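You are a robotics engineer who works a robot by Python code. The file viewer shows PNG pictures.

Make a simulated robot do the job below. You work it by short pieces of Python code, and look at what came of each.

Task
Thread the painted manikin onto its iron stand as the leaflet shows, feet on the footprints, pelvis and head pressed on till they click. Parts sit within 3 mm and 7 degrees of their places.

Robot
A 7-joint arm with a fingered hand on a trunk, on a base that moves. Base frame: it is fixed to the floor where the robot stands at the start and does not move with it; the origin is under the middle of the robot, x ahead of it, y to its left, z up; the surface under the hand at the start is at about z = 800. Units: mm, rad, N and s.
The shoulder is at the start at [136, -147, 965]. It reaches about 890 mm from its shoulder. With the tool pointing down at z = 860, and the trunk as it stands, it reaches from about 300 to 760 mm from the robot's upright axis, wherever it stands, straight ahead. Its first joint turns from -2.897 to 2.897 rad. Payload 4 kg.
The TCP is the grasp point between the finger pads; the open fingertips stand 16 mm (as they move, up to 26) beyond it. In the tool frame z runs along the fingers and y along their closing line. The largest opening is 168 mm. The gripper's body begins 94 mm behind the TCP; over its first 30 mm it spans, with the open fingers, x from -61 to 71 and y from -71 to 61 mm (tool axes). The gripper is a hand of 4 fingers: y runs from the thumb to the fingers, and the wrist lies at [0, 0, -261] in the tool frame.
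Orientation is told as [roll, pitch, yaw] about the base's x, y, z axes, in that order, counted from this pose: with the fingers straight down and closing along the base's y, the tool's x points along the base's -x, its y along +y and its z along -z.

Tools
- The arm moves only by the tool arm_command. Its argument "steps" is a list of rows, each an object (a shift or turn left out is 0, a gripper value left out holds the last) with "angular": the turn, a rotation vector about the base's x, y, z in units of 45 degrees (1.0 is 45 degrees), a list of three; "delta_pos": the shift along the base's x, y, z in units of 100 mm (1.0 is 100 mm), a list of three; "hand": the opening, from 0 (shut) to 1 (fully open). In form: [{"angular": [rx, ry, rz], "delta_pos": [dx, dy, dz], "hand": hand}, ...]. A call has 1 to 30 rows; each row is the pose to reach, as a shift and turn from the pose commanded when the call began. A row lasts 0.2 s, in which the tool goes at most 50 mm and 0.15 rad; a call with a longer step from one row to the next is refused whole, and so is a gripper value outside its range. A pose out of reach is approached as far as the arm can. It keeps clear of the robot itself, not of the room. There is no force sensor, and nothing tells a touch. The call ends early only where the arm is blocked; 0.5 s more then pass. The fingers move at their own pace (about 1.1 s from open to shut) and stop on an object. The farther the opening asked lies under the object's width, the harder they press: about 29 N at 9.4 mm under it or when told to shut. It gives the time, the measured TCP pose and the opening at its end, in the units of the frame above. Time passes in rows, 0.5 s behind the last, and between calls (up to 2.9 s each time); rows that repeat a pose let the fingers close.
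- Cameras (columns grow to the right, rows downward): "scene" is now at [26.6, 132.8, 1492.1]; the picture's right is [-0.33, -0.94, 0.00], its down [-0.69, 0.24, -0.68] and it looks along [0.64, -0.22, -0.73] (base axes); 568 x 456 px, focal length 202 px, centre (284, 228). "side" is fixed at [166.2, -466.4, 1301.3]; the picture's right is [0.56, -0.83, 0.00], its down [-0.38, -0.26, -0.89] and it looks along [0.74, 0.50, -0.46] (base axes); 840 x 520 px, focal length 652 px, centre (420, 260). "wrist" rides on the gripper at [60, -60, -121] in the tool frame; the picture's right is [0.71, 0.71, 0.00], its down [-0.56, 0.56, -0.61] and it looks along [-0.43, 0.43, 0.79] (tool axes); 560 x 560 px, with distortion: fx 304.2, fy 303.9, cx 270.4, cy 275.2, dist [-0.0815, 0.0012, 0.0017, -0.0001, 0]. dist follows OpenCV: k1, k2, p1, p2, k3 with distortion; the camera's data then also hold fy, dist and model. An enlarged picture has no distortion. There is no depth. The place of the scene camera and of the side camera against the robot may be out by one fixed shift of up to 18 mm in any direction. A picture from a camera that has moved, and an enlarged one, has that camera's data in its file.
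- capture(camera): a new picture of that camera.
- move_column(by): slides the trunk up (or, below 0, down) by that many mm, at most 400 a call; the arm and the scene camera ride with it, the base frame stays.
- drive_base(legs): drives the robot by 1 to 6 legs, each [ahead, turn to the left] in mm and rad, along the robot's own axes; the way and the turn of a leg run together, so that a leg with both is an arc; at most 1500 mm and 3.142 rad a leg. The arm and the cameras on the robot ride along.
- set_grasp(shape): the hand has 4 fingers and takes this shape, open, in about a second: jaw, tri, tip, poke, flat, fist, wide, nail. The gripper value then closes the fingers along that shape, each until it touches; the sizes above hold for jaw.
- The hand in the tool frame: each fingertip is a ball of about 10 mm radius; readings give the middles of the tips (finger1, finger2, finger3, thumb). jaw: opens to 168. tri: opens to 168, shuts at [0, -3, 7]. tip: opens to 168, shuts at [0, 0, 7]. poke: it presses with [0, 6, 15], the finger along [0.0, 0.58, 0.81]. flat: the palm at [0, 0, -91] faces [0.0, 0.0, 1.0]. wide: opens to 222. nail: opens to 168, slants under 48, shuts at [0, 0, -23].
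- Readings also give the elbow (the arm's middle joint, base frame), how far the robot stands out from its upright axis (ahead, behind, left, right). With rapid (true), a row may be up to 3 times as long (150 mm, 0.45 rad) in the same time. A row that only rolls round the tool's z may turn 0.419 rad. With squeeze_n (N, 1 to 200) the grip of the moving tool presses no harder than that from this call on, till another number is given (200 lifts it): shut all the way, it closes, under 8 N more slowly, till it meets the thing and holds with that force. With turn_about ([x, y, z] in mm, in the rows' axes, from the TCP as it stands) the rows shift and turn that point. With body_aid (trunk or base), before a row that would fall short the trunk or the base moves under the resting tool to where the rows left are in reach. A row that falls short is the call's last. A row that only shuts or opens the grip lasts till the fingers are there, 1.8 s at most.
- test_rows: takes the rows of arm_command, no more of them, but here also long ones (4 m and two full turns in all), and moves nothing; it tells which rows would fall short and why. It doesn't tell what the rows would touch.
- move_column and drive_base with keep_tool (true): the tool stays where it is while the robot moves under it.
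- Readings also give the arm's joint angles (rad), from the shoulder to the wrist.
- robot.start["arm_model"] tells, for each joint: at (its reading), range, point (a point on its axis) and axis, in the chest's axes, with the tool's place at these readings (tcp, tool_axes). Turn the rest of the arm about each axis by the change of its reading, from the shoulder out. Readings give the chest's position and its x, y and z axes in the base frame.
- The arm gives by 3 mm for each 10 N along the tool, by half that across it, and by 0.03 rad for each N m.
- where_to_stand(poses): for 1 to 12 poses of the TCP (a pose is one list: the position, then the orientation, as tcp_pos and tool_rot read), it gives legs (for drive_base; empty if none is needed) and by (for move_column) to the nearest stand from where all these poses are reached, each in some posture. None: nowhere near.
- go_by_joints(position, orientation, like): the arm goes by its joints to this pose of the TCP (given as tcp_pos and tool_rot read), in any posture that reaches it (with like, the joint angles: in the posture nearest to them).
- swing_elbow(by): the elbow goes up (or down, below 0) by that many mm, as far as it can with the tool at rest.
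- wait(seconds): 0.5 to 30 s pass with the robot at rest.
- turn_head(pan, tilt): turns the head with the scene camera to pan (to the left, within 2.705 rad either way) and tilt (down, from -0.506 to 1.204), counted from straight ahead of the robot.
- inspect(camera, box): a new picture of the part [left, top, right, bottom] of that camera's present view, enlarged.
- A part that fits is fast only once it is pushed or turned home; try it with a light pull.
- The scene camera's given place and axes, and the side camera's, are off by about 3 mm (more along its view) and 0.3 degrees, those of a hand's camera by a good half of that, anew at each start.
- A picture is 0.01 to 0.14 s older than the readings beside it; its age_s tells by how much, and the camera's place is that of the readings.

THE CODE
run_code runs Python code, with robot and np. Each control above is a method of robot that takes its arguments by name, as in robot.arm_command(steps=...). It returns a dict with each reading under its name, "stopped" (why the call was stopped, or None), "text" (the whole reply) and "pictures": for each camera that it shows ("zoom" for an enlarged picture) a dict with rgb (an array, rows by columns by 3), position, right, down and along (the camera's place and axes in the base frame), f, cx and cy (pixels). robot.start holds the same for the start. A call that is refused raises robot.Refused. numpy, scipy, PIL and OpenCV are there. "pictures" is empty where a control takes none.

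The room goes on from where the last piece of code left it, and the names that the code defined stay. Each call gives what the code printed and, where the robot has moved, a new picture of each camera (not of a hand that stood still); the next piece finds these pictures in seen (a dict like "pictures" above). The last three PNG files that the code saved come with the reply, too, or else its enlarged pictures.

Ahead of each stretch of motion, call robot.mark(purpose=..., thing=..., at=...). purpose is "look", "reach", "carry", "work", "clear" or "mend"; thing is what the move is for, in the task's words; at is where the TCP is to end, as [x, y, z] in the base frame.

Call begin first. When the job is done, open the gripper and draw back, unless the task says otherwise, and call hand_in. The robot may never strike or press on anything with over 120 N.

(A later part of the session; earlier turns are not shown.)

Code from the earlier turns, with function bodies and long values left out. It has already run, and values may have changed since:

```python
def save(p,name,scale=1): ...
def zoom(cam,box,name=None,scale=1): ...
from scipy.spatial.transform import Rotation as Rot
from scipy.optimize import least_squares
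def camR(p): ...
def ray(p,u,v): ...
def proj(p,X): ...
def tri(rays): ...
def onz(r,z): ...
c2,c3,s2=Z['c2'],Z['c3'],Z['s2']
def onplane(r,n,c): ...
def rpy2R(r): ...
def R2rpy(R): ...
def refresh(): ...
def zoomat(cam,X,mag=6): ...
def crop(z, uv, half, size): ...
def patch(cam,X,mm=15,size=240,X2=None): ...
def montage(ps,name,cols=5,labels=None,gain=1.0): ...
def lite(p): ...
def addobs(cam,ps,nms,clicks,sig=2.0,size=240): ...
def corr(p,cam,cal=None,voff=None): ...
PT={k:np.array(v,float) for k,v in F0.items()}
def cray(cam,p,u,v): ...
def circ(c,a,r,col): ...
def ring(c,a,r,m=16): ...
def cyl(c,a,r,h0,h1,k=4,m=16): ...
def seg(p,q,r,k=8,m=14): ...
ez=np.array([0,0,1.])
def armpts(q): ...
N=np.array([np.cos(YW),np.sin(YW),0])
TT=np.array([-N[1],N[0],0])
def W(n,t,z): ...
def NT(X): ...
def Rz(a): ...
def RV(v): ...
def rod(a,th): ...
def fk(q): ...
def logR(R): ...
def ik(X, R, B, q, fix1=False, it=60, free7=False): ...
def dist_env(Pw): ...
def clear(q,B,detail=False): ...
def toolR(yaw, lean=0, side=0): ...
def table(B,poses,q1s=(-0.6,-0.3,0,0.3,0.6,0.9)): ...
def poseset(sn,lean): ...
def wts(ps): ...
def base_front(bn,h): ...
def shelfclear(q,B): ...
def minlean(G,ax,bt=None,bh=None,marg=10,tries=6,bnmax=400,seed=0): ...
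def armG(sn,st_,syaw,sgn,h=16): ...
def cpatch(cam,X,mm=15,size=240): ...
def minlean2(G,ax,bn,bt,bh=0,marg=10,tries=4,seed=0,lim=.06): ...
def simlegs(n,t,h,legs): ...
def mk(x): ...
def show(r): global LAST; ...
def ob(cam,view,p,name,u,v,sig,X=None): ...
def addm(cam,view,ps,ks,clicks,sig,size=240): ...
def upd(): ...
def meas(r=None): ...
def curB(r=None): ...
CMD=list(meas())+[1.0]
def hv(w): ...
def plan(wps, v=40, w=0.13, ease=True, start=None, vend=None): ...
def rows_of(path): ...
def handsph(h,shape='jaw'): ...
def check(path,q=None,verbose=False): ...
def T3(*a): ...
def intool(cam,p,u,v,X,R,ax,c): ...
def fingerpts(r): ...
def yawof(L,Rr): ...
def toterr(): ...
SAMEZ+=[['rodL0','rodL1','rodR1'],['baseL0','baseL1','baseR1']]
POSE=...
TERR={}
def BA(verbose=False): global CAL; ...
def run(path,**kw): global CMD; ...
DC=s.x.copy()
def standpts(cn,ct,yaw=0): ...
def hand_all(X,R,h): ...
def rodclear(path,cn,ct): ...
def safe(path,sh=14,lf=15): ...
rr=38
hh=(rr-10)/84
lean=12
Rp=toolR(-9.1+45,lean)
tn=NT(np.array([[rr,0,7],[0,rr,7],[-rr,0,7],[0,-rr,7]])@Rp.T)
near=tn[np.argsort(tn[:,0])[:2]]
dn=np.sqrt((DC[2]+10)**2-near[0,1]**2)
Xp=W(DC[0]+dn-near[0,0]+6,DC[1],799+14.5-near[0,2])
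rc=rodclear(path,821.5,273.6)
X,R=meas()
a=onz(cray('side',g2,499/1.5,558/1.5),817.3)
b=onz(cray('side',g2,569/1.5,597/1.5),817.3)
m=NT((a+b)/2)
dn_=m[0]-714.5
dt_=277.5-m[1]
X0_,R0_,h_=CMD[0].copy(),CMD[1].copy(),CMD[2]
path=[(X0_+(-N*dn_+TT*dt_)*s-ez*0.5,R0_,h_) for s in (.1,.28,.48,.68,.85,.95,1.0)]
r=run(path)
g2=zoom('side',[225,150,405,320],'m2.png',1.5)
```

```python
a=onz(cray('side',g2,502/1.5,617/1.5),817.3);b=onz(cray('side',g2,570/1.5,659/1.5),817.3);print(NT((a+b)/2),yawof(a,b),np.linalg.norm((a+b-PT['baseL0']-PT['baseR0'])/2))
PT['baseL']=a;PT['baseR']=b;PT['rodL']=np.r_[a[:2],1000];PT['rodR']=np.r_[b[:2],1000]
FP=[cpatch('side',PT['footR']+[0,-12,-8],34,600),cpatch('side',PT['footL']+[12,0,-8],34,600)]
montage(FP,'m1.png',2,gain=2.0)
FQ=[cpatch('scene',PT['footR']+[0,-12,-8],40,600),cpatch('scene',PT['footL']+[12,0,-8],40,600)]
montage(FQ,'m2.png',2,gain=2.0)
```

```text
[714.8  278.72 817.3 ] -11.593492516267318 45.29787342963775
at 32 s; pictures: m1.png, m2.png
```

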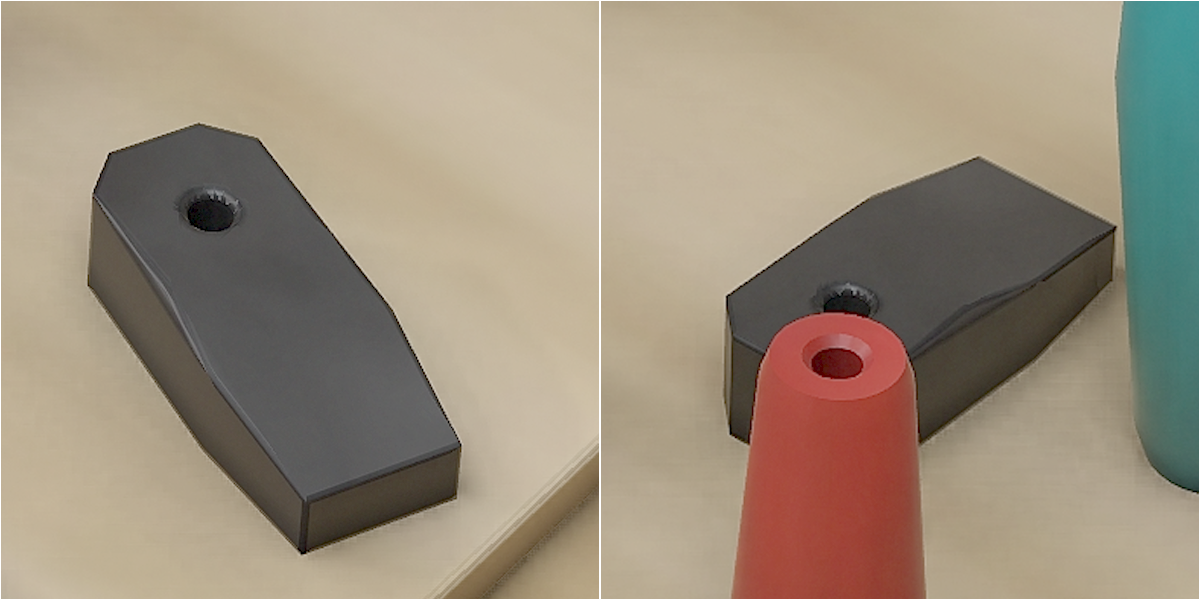

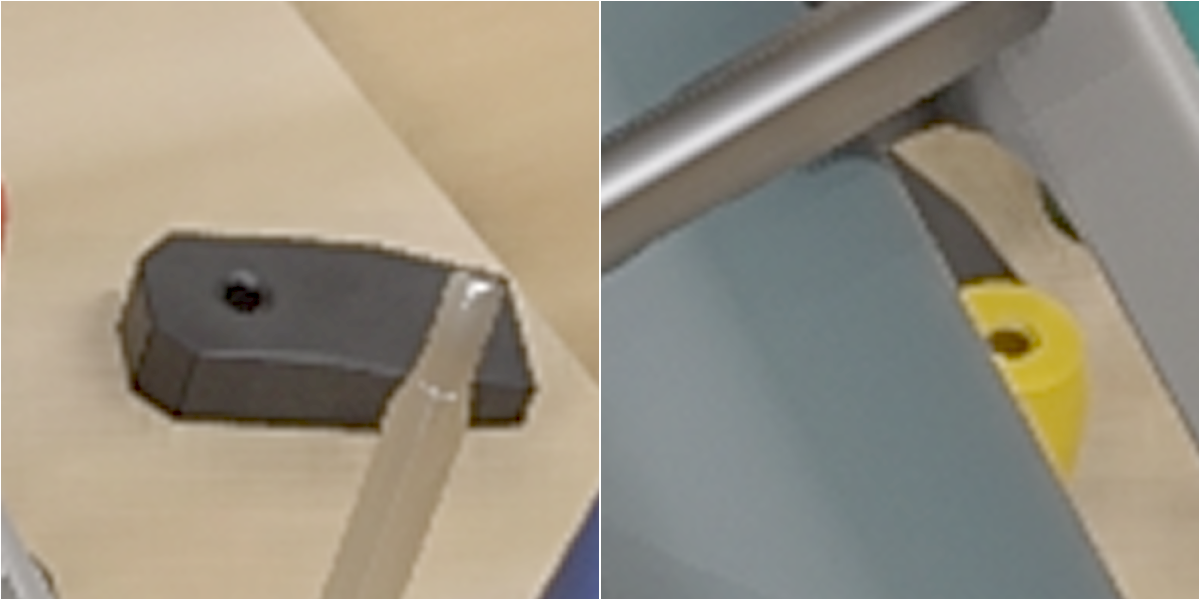

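```python
ZB=805.9
def vert(cam,p,top,bot,zb=ZB):
    b=onz(cray(cam,p,*bot),zb);o,d=cray(cam,p,*top);s=((b-o)[:2]@d[:2])/(d[:2]@d[:2]);return b,(o+d*s)[2]
p=FP[0]
tA,zA=vert('side',p,(306,500),(303,552));tB,zB=vert('side',p,(460,444),(456,497));hA,zh=vert('side',p,(93,197),(88,286))
print(zA-ZB,zB-ZB,zh-ZB,PT['footR'][2]-ZB)
hole=onz(cray('side',p,210,208),zh);u=((tA+tB)/2-hole);u[2]=0;u/=np.linalg.norm(u);v=np.cross(ez,u)
print('heading',np.degrees(np.arctan2(u[1],u[0])),'toe edge normal',np.degrees(np.arctan2(*(tB-tA)[1::-1]))-90,NT(hole),NT(PT['footR']))
loc=lambda X:np.array([(X-hole)@u,(X-hole)@v,X[2]-ZB])
for nm,X in dict(tA=tA,tB=tB,hA=hA,wide=onz(cray('side',p,200,445),ZB),h1=onz(cray('side',p,110,154),zh),h2=onz(cray('side',p,199,124),zh),h3=onz(cray('side',p,259,139),zh)).items(): print(nm,loc(X))
for uv in [(130,235),(165,285),(185,325),(210,368),(260,440)]:
    o,d=cray('side',p,*uv);best=min([o+d*s for s in np.arange(500,900,.05)],key=lambda X:abs(loc(X)[1]+np.interp(loc(X)[0],[-6,21,40],[11.3,12,9.8])));print(uv,loc(best))
FU={'footR':u.copy()};PT['footR']=hole
p=FP[1]
tA,zA=vert('side',p,(1116-600,228),(1112-600,278));tB=onz(cray('side',p,978-600,157),zA);hole=onz(cray('side',p,846-600,299),zh)
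u=((tA+tB)/2-hole);u[2]=0;print(np.linalg.norm(u),zA-ZB);u/=np.linalg.norm(u);print('heading',np.degrees(np.arctan2(u[1],u[0])),np.degrees(np.arctan2(*(tB-tA)[1::-1]))-90,NT(hole))
FU['footL']=u.copy();PT['footL']=hole
```

```text
7.681264663977117 7.868543819286174 13.495713600774707 15.519928891922405
heading -121.4365486832766 toe edge normal -121.60071366474682 [ 660.44 -134.62  819.4 ] [ 659.08 -135.57  821.42]
tA [38.33 -9.83  0.  ]
tB [38.38  9.83  0.  ]
hA [ -7.09 -11.29   0.  ]
wide [ 19.88 -12.08   0.  ]
h1 [-12.49  -6.04  13.5 ]
h2 [-12.6    5.89  13.5 ]
h3 [-7.53 10.97 13.5 ]
(130, 235) [  1.6  -11.5   15.22]
(165, 285) [  9.91 -11.72  14.96]
(185, 325) [ 14.75 -11.84  13.27]
(210, 368) [ 20.64 -11.99  12.14]
(260, 440) [ 30.   -10.96   9.43]
37.45868441611688 7.194504197195442
heading -7.673688898399371 -8.049892816718156 [707.29 -46.56 819.4 ]
at 32 s; pictures: none, as the robot has not moved
```

```python
PT['footR']=onz(cray('side',FP[0],210,208),ZB+15.5);PT['footL']=onz(cray('side',FP[1],246,299),ZB+15.5);print(NT(PT['footR']),NT(PT['footL']))
FH={'footR':-121.5,'footL':-7.8}
print('support',NT(onz(cray('side',s2,490/1.8,719/1.8),802)))
PT['head']=W(595.4,-18.1,846);PT['pelvis']=np.r_[PT['spine'][:2],836]
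def col(X,r,z0,z1): return [[X[0],X[1],z,r] for z in np.linspace(z0+min(r,(z1-z0)/2),z1-min(r*.6,(z1-z0)/2),max(2,int((z1-z0)/5)))]
def line(a,b,r): return [list(a+(b-a)*s)+[r] for s in np.linspace(0,1,max(2,int(np.linalg.norm(b-a)/4)))]
OBST={}
for k,r_ in dict(yelA=11,yelB=11,tealL=13.5,tealR=13.5,redL=10,redR=10,blueL=9,blueR=9,kneeA=9.5,kneeB=9.5,neck=9.5,waist=15.5,handL=9.5,handR=9.5,head=16.5).items(): OBST[k]=col(PT[k],r_,ZB,PT[k][2])
for k in ('footR','footL'):
    u=Rz(np.radians(FH[k]))@[1,0,0];c=np.r_[PT[k][:2],ZB+6];OBST[k]=line(c-u*3,c+u*30,12)
c=PT['pelvis'];OBST['pelvis']=line(np.r_[c[:2],ZB+15]-N*17,np.r_[c[:2],ZB+15]+N*17,20)+line(c,PT['spine'],4)
c=PT['chest'];ut=(PT['armL']-PT['armR']);ut/=np.linalg.norm(ut)
OBST['chest']=sum([col(c+ut*s,17,ZB,c[2]) for s in(-15,0,15)],[])+[list(c+ut*s-ez*1)+[9] for s in(-33,33)]+line(c+ut*33,PT['armL'],2)+line(c-ut*33,PT['armR'],2)
OBST['rods']=line(PT['baseL'],PT['rodL'],2)+line(PT['baseR'],PT['rodR'],2)
SHAPE='jaw';IDLE=[124,-12]
def fingerpts(r,z=6.5):
    k=np.array([44.,-99]);tp=np.array([r,z]);l1,l2=58.8,59.7;dv=tp-k;D=min(np.linalg.norm(dv),l1+l2-.01)
    a=np.arccos((l1**2+D**2-l2**2)/(2*l1*D));th=np.arctan2(dv[0],dv[1])+a;m=k+l1*np.array([np.sin(th),np.cos(th)])
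    return np.array([k+(m-k)*s for s in np.linspace(0,1,6)]+[m+(tp-m)*s for s in np.linspace(1/8,1,8)])
def handsph(h,shape=None):
    shape=shape or SHAPE;r=10+84*h;out=[]
    for i,dv in enumerate([(1,0),(0,1),(-1,0),(0,-1)]):
        f=fingerpts(*IDLE) if (shape=='tip' and i%2==0) else fingerpts(r);out+=[[dv[0]*a,dv[1]*a,z] for a,z in f]
    return np.array(out)
BODYS=np.array([[x,y,z,r] for z,rr_,r in [(-112,36,21),(-130,26,21),(-150,12,22),(-175,10,22)] for x,y,_ in ring(np.zeros(3),ez,rr_,12)]+[[0,0,-112,21],[66,-66,-131,19],[50,-50,-134,10],[36,-36,-138,10]])
def partclear(X,R,h,skip=(),shape=None,extra=None):
    S=handsph(h,shape);S=np.c_[S,np.tile([12]*5+[13]+[11.5]*7+[11],4)];S=np.vstack([S,BODYS]+([extra] if extra is not None else []));Pw=S[:,:3]@R.T+X
    best=(999,'')
    for k,v in OBST.items():
        if k in skip: continue
        v=np.array(v);d=(np.linalg.norm(Pw[:,None]-v[None,:,:3],axis=2)-S[:,3:4]-v[None,:,3]).min()
        if d<best[0]: best=(round(float(d),1),k)
    return best
def dense(path,start=None,k=3):
    out=[];a=tuple(start or CMD)
    for b in path:
        for s in np.arange(1,k+1)/k: out.append((a[0]+(b[0]-a[0])*s,RV(logR(b[1]@a[1].T)*s)@a[1],a[2]+(b[2]-a[2])*s))
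        a=b
    return out
def pathclear(path,skip=(),shape=None,extra=None,start=None):
    res=[partclear(X,R,h,skip,shape,extra)+(tuple(np.round(NT(X))),) for X,R,h in dense(path,start)];m=min(res);print('parts clear',m[0],m[1],[int(x) for x in m[2]]);return m[0]
def footpose(k,psi,x=8,zc=10.8):
    u=Rz(np.radians(FH[k]))@[1,0,0];return np.r_[(PT[k]+u*x)[:2],ZB+zc+6.5],toolR(psi)
for k,psis in (('footR',[-121.5]),('footL',[-187.8,-7.8])):
    for psi in psis:
        X,R=footpose(k,psi)
        print(k,psi,[partclear(X+ez*dz,R,hv(40),(k,),'tip') for dz in (0,20,40,70,100)],[partclear(X+ez*dz,Rz(np.pi/4)@R,hv(50),(k,),'jaw') for dz in (0,20)])
```

```text
[ 658.64 -135.86  821.4 ] [705.28 -48.17 821.4 ]
support [589.7  256.59 802.  ]
footR -121.5 [(6.6, 'blueR'), (11.0, 'blueR'), (18.2, 'blueR'), (35.0, 'blueR'), (48.6, 'pelvis')] [(2.8, 'blueR'), (6.6, 'redR')]
footL -187.8 [(-11.0, 'tealR'), (-11.0, 'tealR'), (-11.0, 'tealR'), (-0.9, 'tealR'), (-0.7, 'chest')] [(-8.7, 'tealR'), (-8.7, 'tealR')]
footL -7.8 [(-11.0, 'tealR'), (-11.0, 'tealR'), (-11.0, 'tealR'), (-0.9, 'tealR'), (-0.7, 'chest')] [(-8.7, 'tealR'), (-8.7, 'tealR')]
at 32 s; pictures: none, as the robot has not moved
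```

```python
Xf,Rf=footpose('footR',-121.5,x=8)
h_=CMD[2]
path=plan([(W(826,275,836),toolR(35.9,11),h_),(W(828,275,930),toolR(30,5),h_),(W(815,250,1005),toolR(5,0),h_),(W(750,90,1018),toolR(-55,0),hv(100)),(Xf*[1,1,0]+ez*1000,Rf,1.0)],v=42,w=.142)
safe(path);assert pathclear(path)>8
robot.mark(purpose='reach',thing='foot',at=[float(x) for x in Xf])
r=run(path)
r=robot.set_grasp(shape='tip');show(r);SHAPE='tip';CMD[2]=1.0
```

```text
rows 23 shelf 30 leaflet 81 ikerr 0.2 q [ 0.64  0.03  0.49  1.41  0.    1.24 -0.29]
parts clear 20.9 rods [814, 275, 826]
t 38.0 stop None tcp [621.3, -245.2, 998.5] nt [ 652.26 -143.85  998.5 ] rot [-0.001, 0.001, -2.118] w 168.3
 q [0.653, 0.017, 0.487, 1.422, -0.003, 1.234, -0.291] base [160.2, 213.8, -0.168] chest [159.8, 213.2, 1106.1] trunk [-590.0, 0.0]
 tips [[93.3, -0.2, 7.2], [0.1, 92.9, 7.4], [-92.6, -0.4, 6.8], [0.0, -94.4, 7.2]]
 err nt [-3.33 -0.59 -1.5 ] rot(mrad) [1.3  0.55 2.58]
t 38.9 stop None tcp [621.3, -245.3, 998.4] nt [ 652.28 -143.95  998.4 ] rot [-0.001, 0.001, -2.118] w 168.3
 q [0.653, 0.017, 0.487, 1.422, -0.003, 1.234, -0.291] base [160.2, 213.8, -0.168] chest [159.8, 213.2, 1106.1] trunk [-590.0, 0.0]
 tips [[121.9, -0.1, -10.8], [0.1, 92.9, 7.4], [-121.8, 0.0, -11.3], [0.0, -94.4, 7.2]]
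at 39 s; pictures: scene, wrist, side
```

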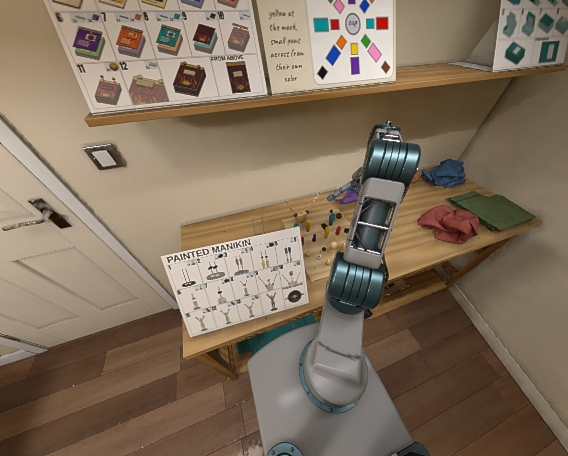

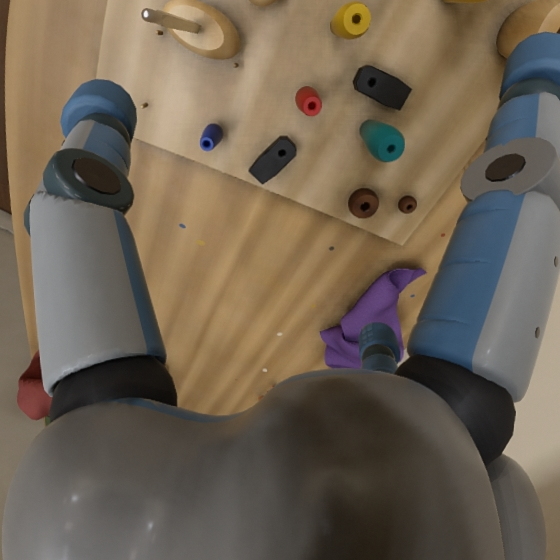

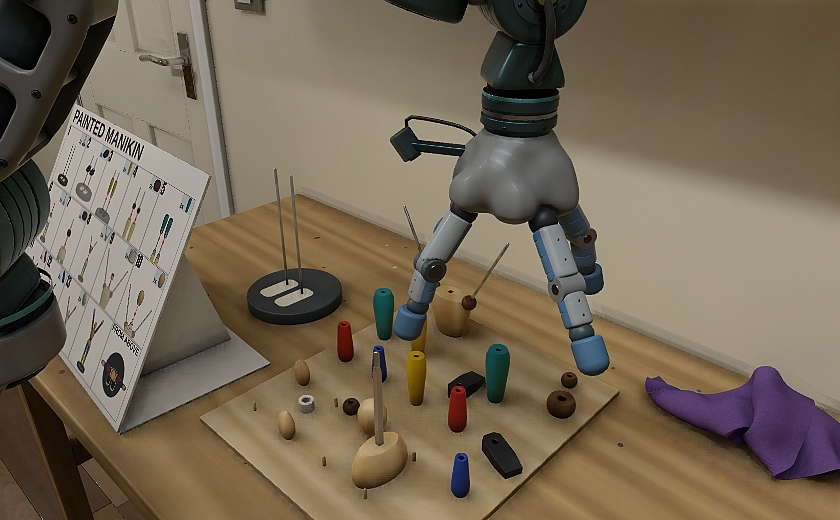

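```python
refresh();IDLE=[122,-11];POSE['5']=meas()
kw=['footR','footL','redR','blueR','tealR','yelB','waist','kneeB','spine'];PW=[cpatch('wrist',PT[k],14) for k in kw]
ks=['rodL','rodR','baseL','baseR'];PS=[cpatch('side',PT[k]) for k in ks];kc=['rodL','rodR'];PC=[cpatch('scene',PT[k]) for k in kc]
montage(PW+PS+PC,'m1.png',5,kw+ks+kc,gain=1.4)
FW=[cpatch('wrist',np.r_[footpose(k,0,13)[0][:2],ZB+10],34,600) for k in ('footR','footL')];montage(FW,'m2.png',2,gain=2)
```

```text
at 39 s; pictures: m1.png, m2.png
```

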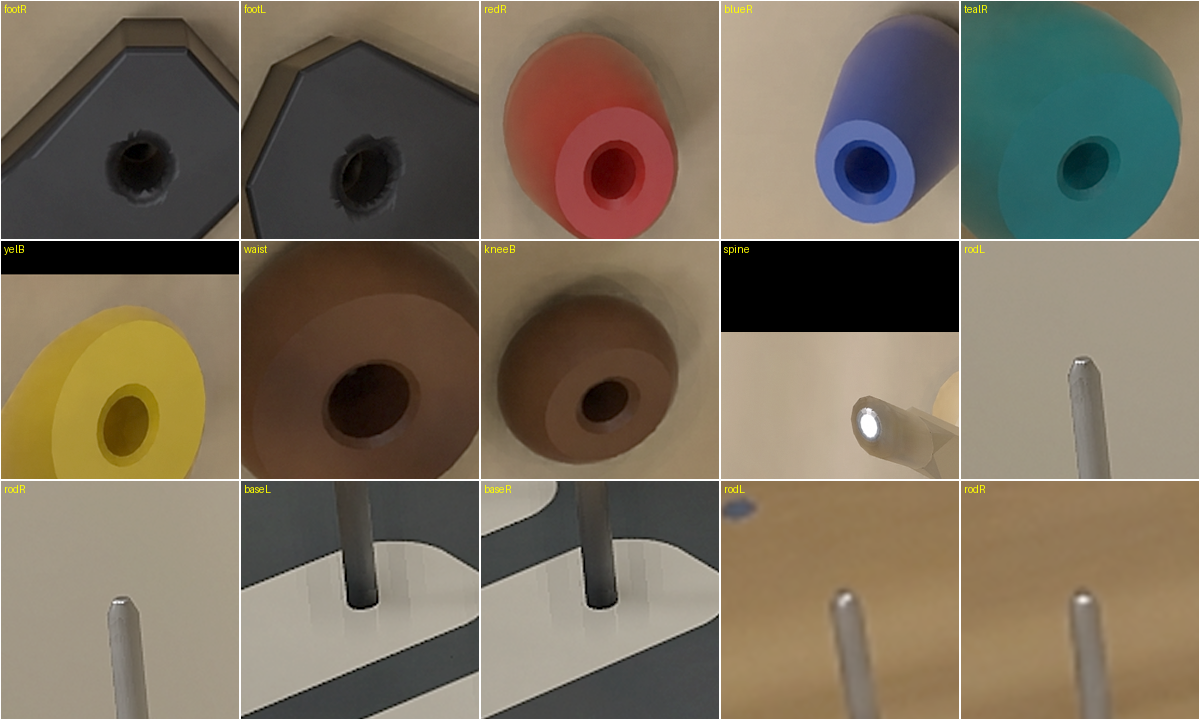

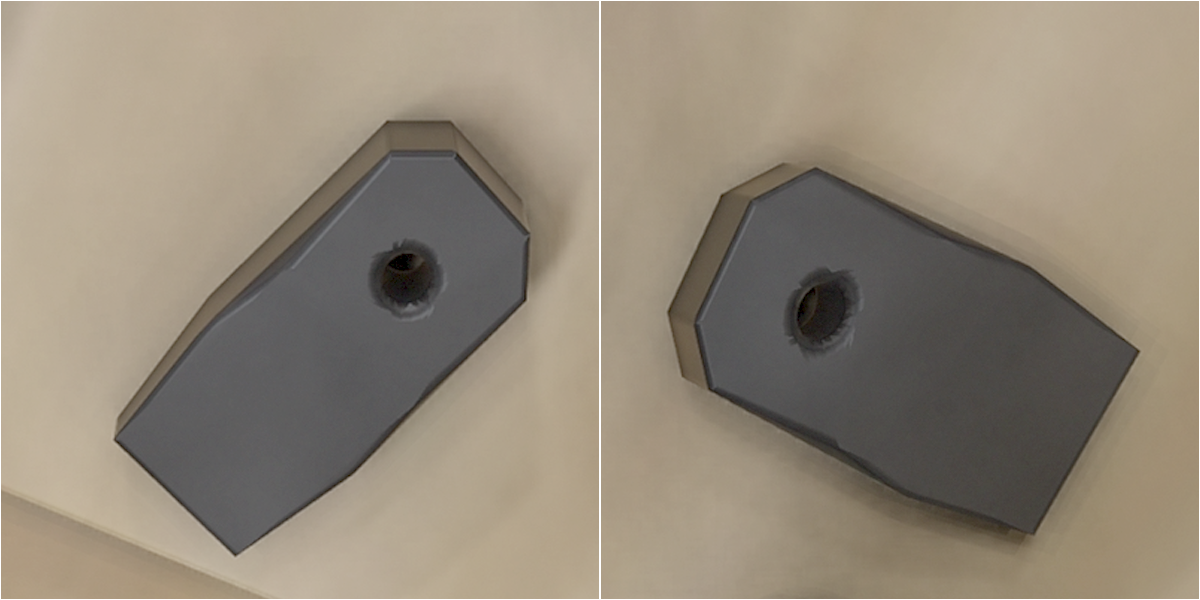

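```python
addm('wrist','wrist5',PW,kw,dict(footR=(143,169),footL=(367,175),redR=(615,176),blueR=(865,172),tealR=(1088,167),yelB=(128,424),waist=(372,404),kneeB=(608,404),spine=(869,423)),1.8)
addm('side','side0',PS,ks,dict(rodL=(1081,360),rodR=(121,600),baseL=(362,601),baseR=(602,600)),1.5)
addm('scene','scene5',PC,kc,dict(rodL=(844,594),rodR=(1083,594)),2.5)
SAMEZ+=[['rodL0','rodL'],['baseL0','baseL']]
SD=BA()
for k in ['footR','footL','rodL','rodR','corner','spotRed','shB','kneeB']: print(k,NT(PT[k]),SD[k])
```

```text
rms 0.38 {'common': array([-5.37,  2.35, -5.78]), 'scene': array([ 1.05,  1.98,  3.11,  2.2 ,  3.54, -1.63]), 'side': array([-0.25, -1.4 , -3.7 , -0.21, -0.89,  1.2 ]), 'wrist': array([-2.46, -0.72, -2.2 ,  2.65,  1.04,  2.3 ])} sd wrist [0.55 1.01 1.4  0.98 1.07 1.23]
{'dot': array([  63.22,  -74.41, -120.33])}
 terr 0 [-0.1  -0.36  0.36  1.91 -0.74  0.37]
 terr 2 [-0.15  0.23 -0.33 -1.19 -1.27  1.1 ]
 terr 3 [ 0.19 -0.58 -0.16  0.6   0.61  0.27]
 terr 4 [ 0.4   0.31  0.31 -0.14 -0.21  0.14]
 terr 5 [-0.31  0.36 -0.15  0.57  0.37 -1.17]
footR [ 659.84 -138.61  822.58] [0.56 0.56 1.8 ]
footL [705.93 -51.28 822.59] [0.61 0.56 1.8 ]
rodL [ 716.17  294.41 1001.11] [0.75 0.77 1.73]
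rodR [ 714.62  256.47 1001.09] [0.73 0.74 1.73]
corner [477.   135.24 806.84] [0.56 0.59 1.82]
spotRed [699.83 352.61 800.14] [0.73 0.76 1.8 ]
shB [ 757.13  624.48 1361.03] [2.4  1.36 1.8 ]
kneeB [ 809.8  -135.51  821.96] [0.69 0.63 1.8 ]
at 39 s; pictures: none, as the robot has not moved
```

```python
ZB=807.0;ZS=PT['baseL'][2];ZR=PT['rodL'][2];SHZ=1360
LB0=PT['leafBR'].copy()
for k,p,ta,tb,ho in (('footR',FW[0],(115,439),(236,555),(406,280)),('footL',FW[1],(538,351),(434,534),(224,312))):
    a,b=[onz(cray('wrist',p,*x),ZB+7.7) for x in (ta,tb)];h=onz(cray('wrist',p,*ho),ZB+15.5);u=(a+b)/2-h
    FH[k]=np.degrees(np.arctan2(u[1],u[0]));print(k,FH[k],np.linalg.norm(u[:2]),np.linalg.norm(a-b),NT(h))
PT['head']=W(595.9,-21,847);PT['pelvis']=np.r_[PT['spine'][:2],837]
GONE=set()
RAD=dict(yelA=11,yelB=11,tealL=13.5,tealR=13.5,redL=10,redR=10,blueL=9,blueR=9,kneeA=9.5,kneeB=9.5,neck=9.5,waist=15.5,handL=9.5,handR=9.5,head=16.5)
PLACED={}
def mkobst():
    OBST.clear()
    for k,r_ in RAD.items(): OBST[k]=col(PT[k],r_,ZB,PT[k][2])
    for k in ('footR','footL'):
        u=Rz(np.radians(FH[k]))@[1,0,0];c=np.r_[PT[k][:2],ZB+6];OBST[k]=line(c-u*3,c+u*30,12)
    c=PT['pelvis'];OBST['pelvis']=line(np.r_[c[:2],ZB+15]-N*17,np.r_[c[:2],ZB+15]+N*17,20)+line(c,PT['spine'],4)
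    c=PT['chest'];ut=(PT['armL']-PT['armR']);ut/=np.linalg.norm(ut)
    OBST['chest']=sum([col(c+ut*s,17,ZB,c[2]) for s in(-15,0,15)],[])+[list(c+ut*s-ez*1)+[9] for s in(-33,33)]+line(c+ut*33,PT['armL'],2)+line(c-ut*33,PT['armR'],2)
    OBST['rodL']=line(PT['baseL'],PT['rodL'],2);OBST['rodR']=line(PT['baseR'],PT['rodR'],2)
    for k in GONE: OBST.pop(k,None)
    OBST.update(PLACED)
mkobst()
def comp(X,R):
    # command that should land on X,R given the present tracking error
    eX,eR=toterr();return X-eX,eR.T@R
Xf,Rf=footpose('footR',FH['footR'],x=7,zc=10.8)
Xc,Rc=comp(Xf+ez*5,Rf)
path=plan([(Xc+ez*75,Rc,hv(44)),(Xc,Rc,hv(38))],v=28)
safe(path);assert pathclear(path,('footR',))>3
r=run(path);print('target',NT(Xf))
g1=zoom('wrist',[170,150,370,350],'m1.png',1.6);g2=zoom('side',[430,400,570,487],'m2.png',1.5)
```

```text
footR -120.49433607979348 38.08966341281709 19.85462224242785 [ 660.06 -139.04  822.5 ]
footL -7.057923584063821 38.3430183387633 19.788250205195403 [706.36 -51.61 822.5 ]
rows 8 shelf 102 leaflet 110 ikerr 0.2 q [ 0.65  0.01  0.79  1.55  0.    0.8  -0.3 ]
parts clear 11.2 blueR [661, -144, 831]
t 41.0 stop None tcp [627.4, -246.4, 827.1] nt [ 658.47 -144.07  827.1 ] rot [0.005, 0.003, -2.109] w 40.4
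 q [0.641, 0.03, 0.789, 1.564, -0.005, 0.785, -0.298] base [160.2, 213.8, -0.168] chest [159.8, 213.1, 1106.1] trunk [-590.0, 0.0]
 tips [[123.8, -0.5, -12.8], [-0.4, 30.6, 7.2], [-124.0, -0.2, -12.8], [-0.2, -30.1, 7.4]]
 err nt [-2.12  0.37 -3.8 ] rot(mrad) [ 2.25 -5.21 -3.41]
target [ 657.28 -145.13  824.3 ]
at 41 s; pictures: scene, wrist, side, m1.png, m2.png
```

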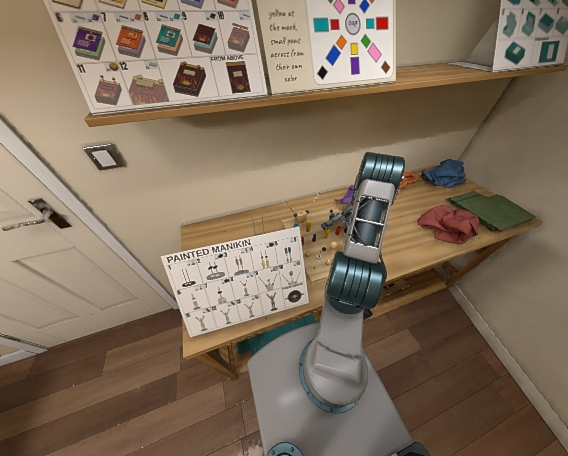

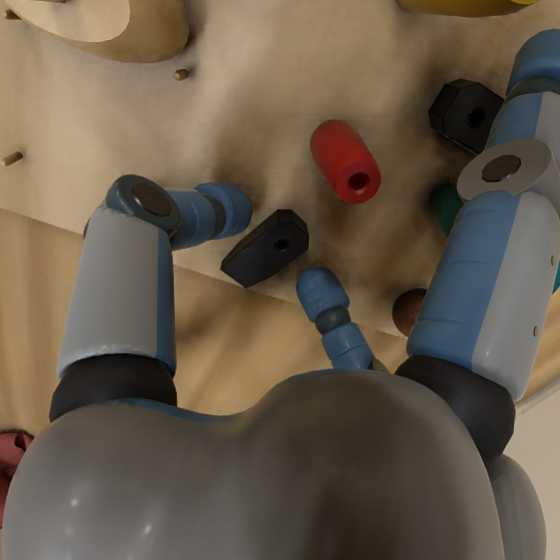

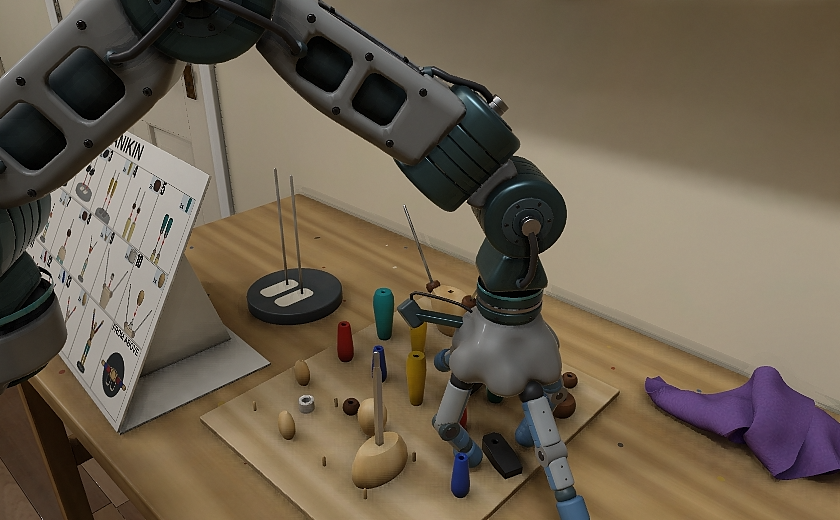

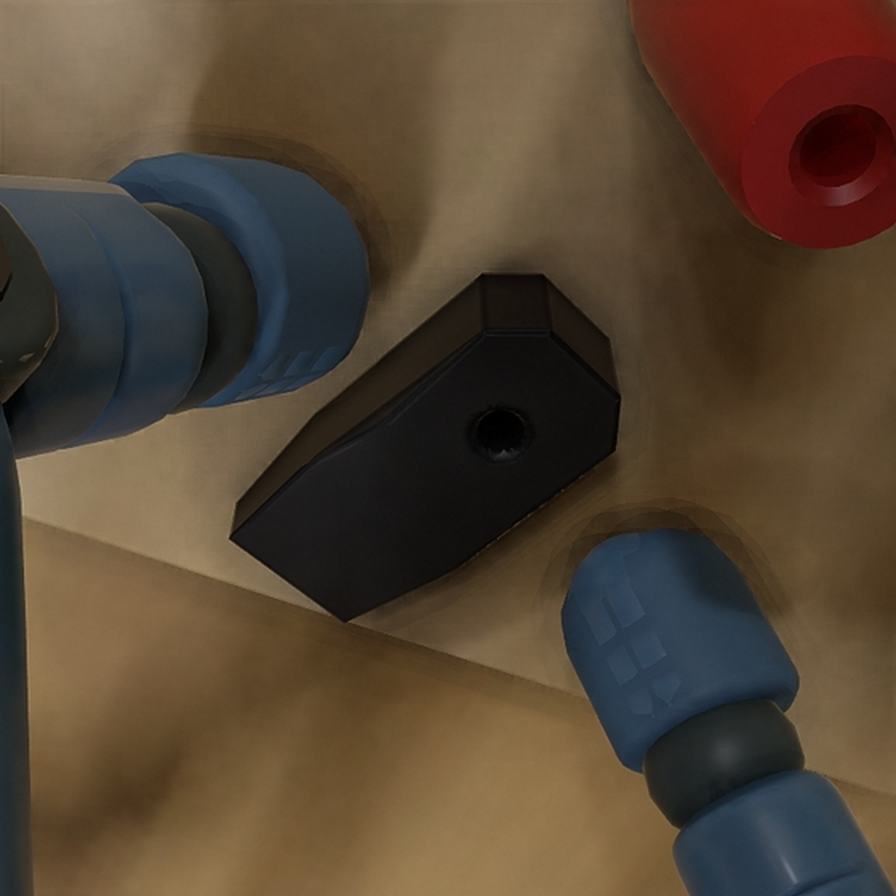

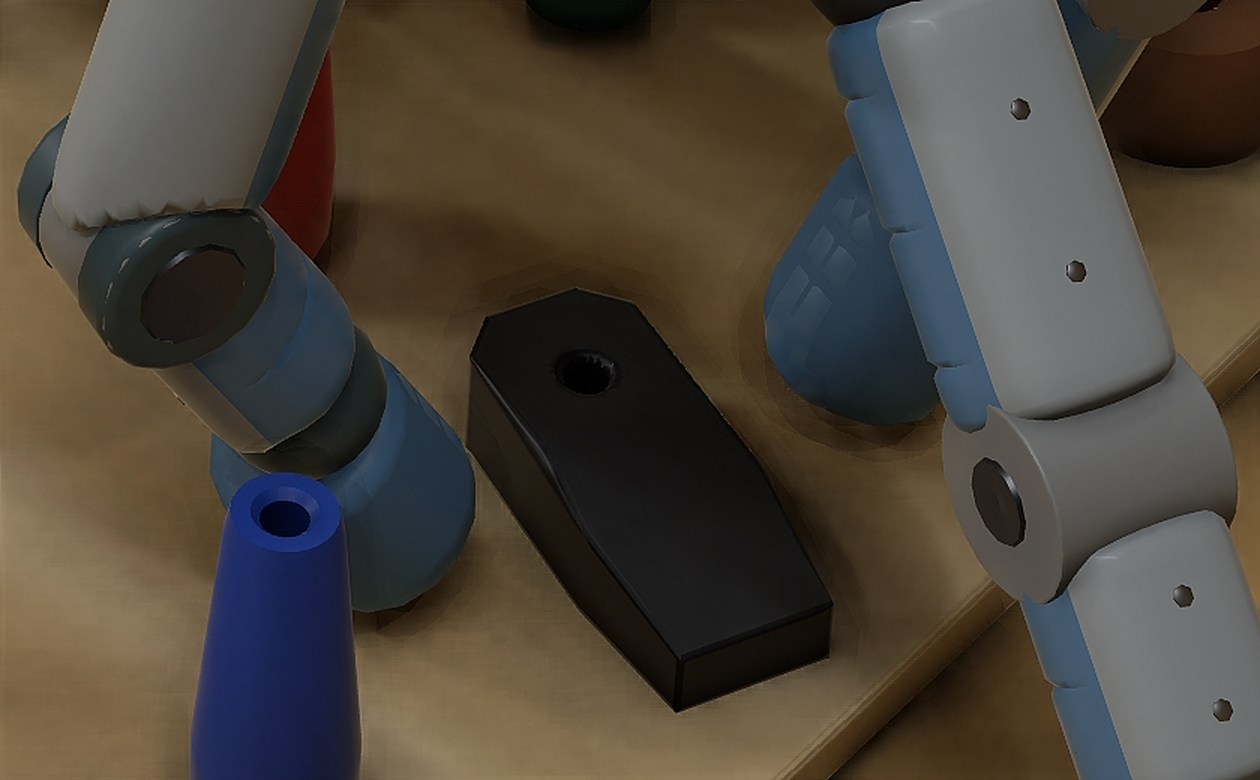

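```python
POSE['6']=meas()
ob('wrist','wrist6',g1,'footR',502/1.6,431/1.6,.9);ob('wrist','wrist6',g1,'redR',842/1.6,155/1.6,.9)
SD=BA();print(NT(PT['footR']),PT['spotRed'][2],PT['corner'][2])
ZB=PT['spotRed'][2]+6.8
Xf,Rf=footpose('footR',FH['footR'],x=7,zc=10.6)
Xc,Rc=comp(Xf,Rf);print(NT(Xf),NT(Xc-CMD[0]))
robot.mark(purpose='reach',thing='foot',at=[float(x) for x in Xf])
r=run([(Xc,Rc,hv(38)),(Xc,Rc,0.0)],squeeze_n=8)
g1=zoom('wrist',[170,150,370,350],'m1.png',1.6);g2=zoom('side',[430,400,570,487],'m2.png',1.5)
```

```text
rms 0.39 {'common': array([-5.48,  2.58, -6.  ]), 'scene': array([ 0.93,  1.94,  2.91,  2.15,  3.64, -1.72]), 'side': array([-0.06, -1.29, -3.85, -0.3 , -0.93,  1.1 ]), 'wrist': array([-2.36, -0.64, -1.95,  2.9 ,  0.97,  2.3 ])} sd wrist [0.45 0.98 1.33 0.97 1.06 1.23]
{'dot': array([  63.06,  -74.13, -120.14])}
 terr 0 [-0.2  -0.45  0.23  1.76 -0.64  0.25]
 terr 2 [-0.21  0.22 -0.44 -1.22 -1.16  1.  ]
 terr 3 [ 0.25 -0.51 -0.24  0.57  0.61  0.25]
 terr 4 [ 0.54  0.36  0.14 -0.16 -0.21  0.07]
 terr 5 [-0.31  0.72 -0.33  1.    0.46 -1.29]
 terr 6 [-0.01 -0.32  0.71 -0.68 -0.19  0.41]
[ 659.97 -138.4   821.99] 799.6731686850947 806.3481976930752
[ 657.42 -144.92  823.57] [-1.06 -0.85 -3.53]
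t 43.2 stop None tcp [627.0, -246.5, 827.1] nt [ 658.09 -144.23  827.1 ] rot [-0.003, 0.002, -2.099] w 21.6
 q [0.642, 0.026, 0.796, 1.555, 0.0, 0.794, -0.311] base [160.2, 213.8, -0.168] chest [159.6, 213.3, 1106.2] trunk [-590.0, 0.0]
 tips [[112.0, -0.3, -3.3], [-0.6, 18.5, 6.5], [-106.5, 0.0, 1.0], [0.5, -18.1, 5.3]]
 err nt [-1.44  1.05 -0.27] rot(mrad) [ 5.21 -3.13  0.61]
at 43 s; pictures: scene, wrist, side, m1.png, m2.png
```

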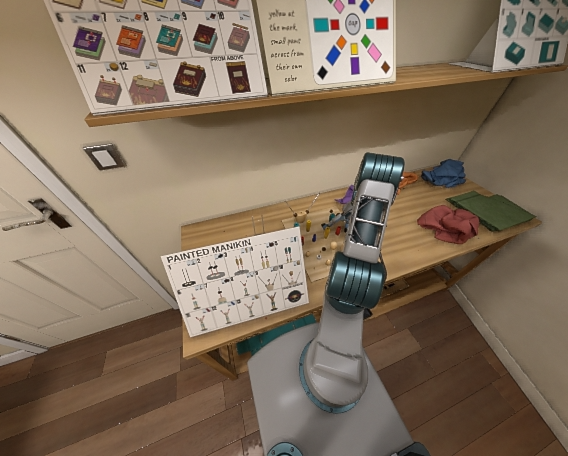

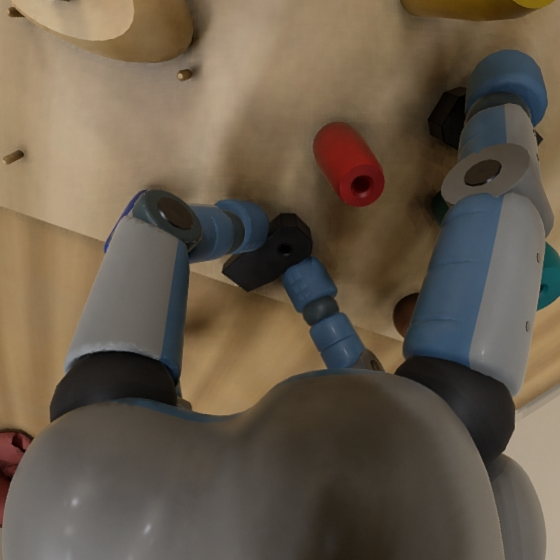

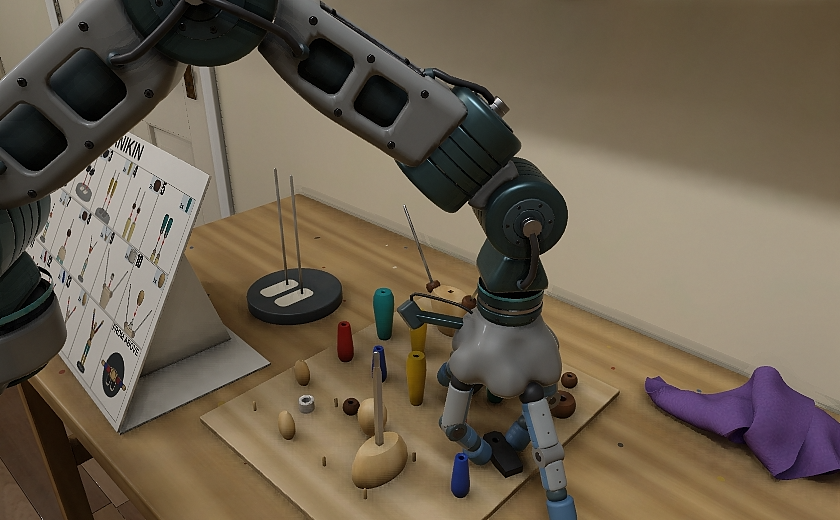

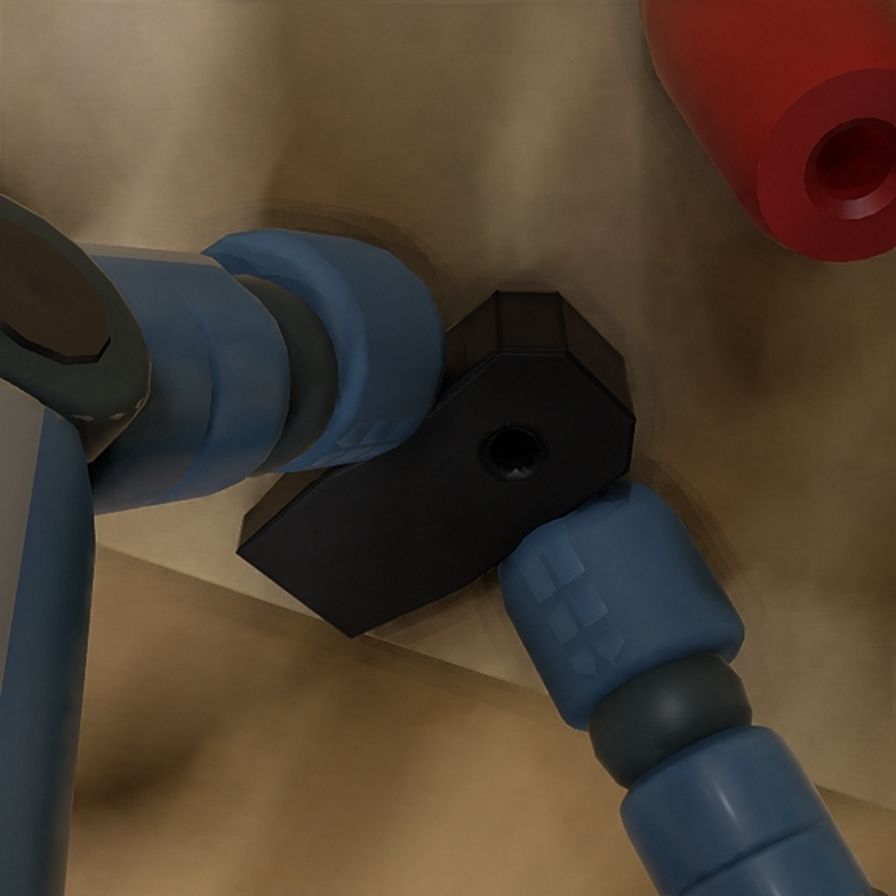

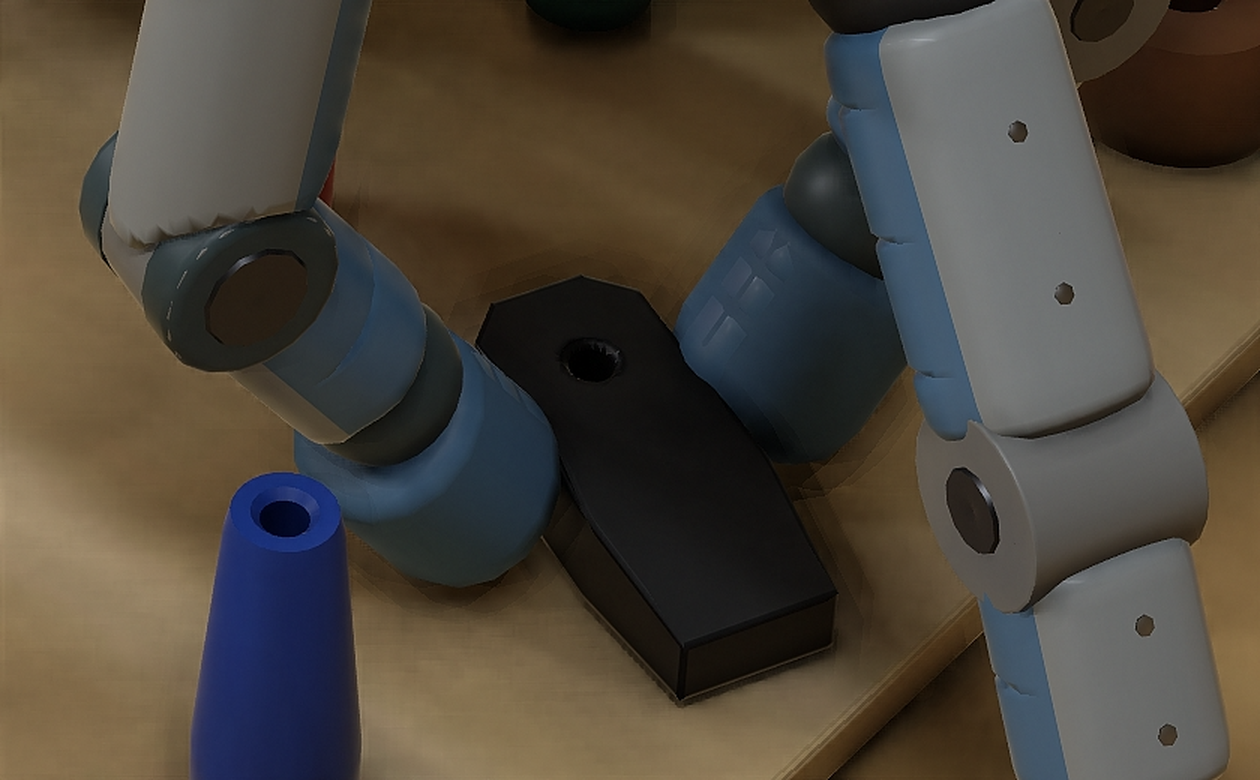

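```python
def vray(p,u,v,view):
    o,d=cray('wrist',p,u,v);E=TERR[view];X=POSE[view][0];Rr=RV(E[3:]*1e-3);return X+E[:3]+Rr@(o-X),Rr@d
h=onz(vray(FW[0],406,280,'5'),ZB+15.5);u=Rz(np.radians(FH['footR']))@[1,0,0];v=np.cross(ez,u);loc=lambda X:np.array([(X-h)@u,(X-h)@v,X[2]-ZB])
for uv,z in [((387,121),0),((452,121),0),((390,152),14),((456,153),14),((529,236),14),((527,299),14),((115,439),7.7),((236,555),7.7),((210,298),0)]: print(loc(onz(vray(FW[0],*uv,'5'),ZB+z)))
FM={'hole':[0,0,15.5],'toeTR':[38.3,-9.9,7.7],'toeTL':[38.3,9.9,7.7],'toeBR':[38.3,-9.9,0],'toeBL':[38.3,9.9,0],'h1BR':[-8,-11.2,0],'h2BR':[-13.3,-6,0],'h1BL':[-8,11.2,0],'h2BL':[-13.3,6,0],
    'h1TR':[-8,-11.2,14.2],'h2TR':[-13.3,-6,13.5],'h1TL':[-8,11.2,14.2],'h2TL':[-13.3,6,13.5]}
def fitpose(model,obs,X0,R0_):
    # obs: (cam,picture,name,u,v,sigma_mm)
    rays=[(cray(c,p,u,v),np.array(model[k],float),s) for c,p,k,u,v,s in obs]
    def res(x):
        R=RV(x[3:]/30)@R0_;return np.concatenate([np.cross(X0+x[:3]+R@m-o,d)/s for (o,d),m,s in rays])
    s=least_squares(res,np.zeros(6));e=np.linalg.norm(s.fun.reshape(-1,3),axis=1)*[r[2] for r in rays]
    return X0+s.x[:3],RV(s.x[3:]/30)@R0_,e
k=1.6
obs=[('wrist',g1,n_,a/k,b/k,.2) for n_,a,b in [('hole',513,452),('toeTR',237,551),('toeTL',352,638),('h1BR',497,291),('h2BR',558,292),('h1TR',499,350),('h2TR',567,350),('h2TL',635,420),('h1TL',631,473)]]
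obs2=[('side',g2,n_,a/1.5,b/1.5,.6) for n_,a,b in [('hole',592,359),('toeTR',683,646),('toeTL',836,592),('toeBR',681,699),('toeBL',832,643),('h2TL',582,276),('h2TR',492,305),('h1TL',641,293)]]
X,R=meas()
for o in (obs,obs+obs2):
    Xo,Ro,e=fitpose(FM,o,PT['footR']-ez*15.5,Rz(np.radians(FH['footR'])));print(R.T@(Xo-X),np.degrees(Rot.from_matrix(Ro).as_euler('xyz')),NT(Xo),e)
```

```text
[ -7.81 -10.35   0.  ]
[-12.9   -5.11   0.  ]
[ -7.86 -10.42  14.  ]
[-12.77  -5.23  14.  ]
[-12.45   6.72  14.  ]
[-7.72 11.49 14.  ]
[37.94 -9.98  7.7 ]
[38.23  9.87  7.7 ]
[ 20.15 -11.54   0.  ]
[ 4.4   2.57 20.51] [   0.76    0.1  -121.64] [ 662.04 -141.    806.59] [0.95 0.24 0.27 0.01 0.23 0.12 0.33 0.5  0.28]
[ 5.76  1.1  17.67] [   0.46    1.16 -121.25] [ 661.16 -139.2   809.44] [1.05 0.24 0.36 0.43 0.55 0.25 0.4  0.56 0.17 1.49 1.48 1.34 1.1  1.16 0.56 0.56 1.26]
at 43 s; pictures: none, as the robot has not moved
```

```python
GONE.add('footR');mkobst();IDLE=[115,-5]
SY=yawof(PT['rodL'],PT['rodR']);print(SY)
hb=np.array([5.3,1.6,19.0]);Rt=toolR(SY-180+1.1);Xt=PT['rodR']+ez*6-Rt@hb
X0_,R0_=CMD[0].copy(),CMD[1].copy()
eX=W(-2,0,-1.5)
path=plan([(X0_+ez*70,R0_,0),(W(675,-80,990),toolR(-135),0),(W(700,120,1036),toolR(-172),0),(Xt-eX+ez*8-TT*15,Rt,0),(Xt-eX,Rt,0)],v=38)
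ex=[5,0,14,14]
safe(path);assert pathclear(path[2:],('rodR',),extra=ex,start=path[1])>3
robot.mark(purpose='carry',thing='foot',at=[float(x) for x in Xt-ez*16])
r=run(path);print('target',NT(Xt))
def look3(Xs,mm=30,size=520,name='m1.png',gain=1.8,cams=('side','scene','wrist')):
    P={c:cpatch(c,Xs,mm,size) for c in cams};montage(list(P.values()),name,len(cams),list(P),gain=gain);return P
L3=look3(PT['rodR']+ez*8-N*10,36)
```

```text
-11.444007471485541
rows 16 shelf 43 leaflet 30 ikerr 0.2 q [-0.12  0.08  0.18  1.76 -0.    1.2   1.61]
parts clear 20.3 rodL [712, 259, 1027]
t 47.5 stop None tcp [743.3, 141.7, 1024.8] nt [ 711.53  257.48 1024.8 ] rot [-0.001, 0.0, 2.966] w 21.2
 q [-0.112, 0.079, 0.18, 1.768, 0.002, 1.194, 1.607] base [160.2, 213.8, -0.168] chest [159.8, 213.3, 1106.1] trunk [-590.0, 0.0]
 tips [[109.1, 0.2, -1.7], [-0.6, 18.5, 6.5], [-96.7, 0.2, 4.9], [0.5, -18.1, 5.3]]
 err nt [-0.03 -1.08 -2.44] rot(mrad) [ 1.   -0.02  4.94]
target [ 709.57  258.56 1025.74]
at 48 s; pictures: scene, wrist, side, m1.png
```

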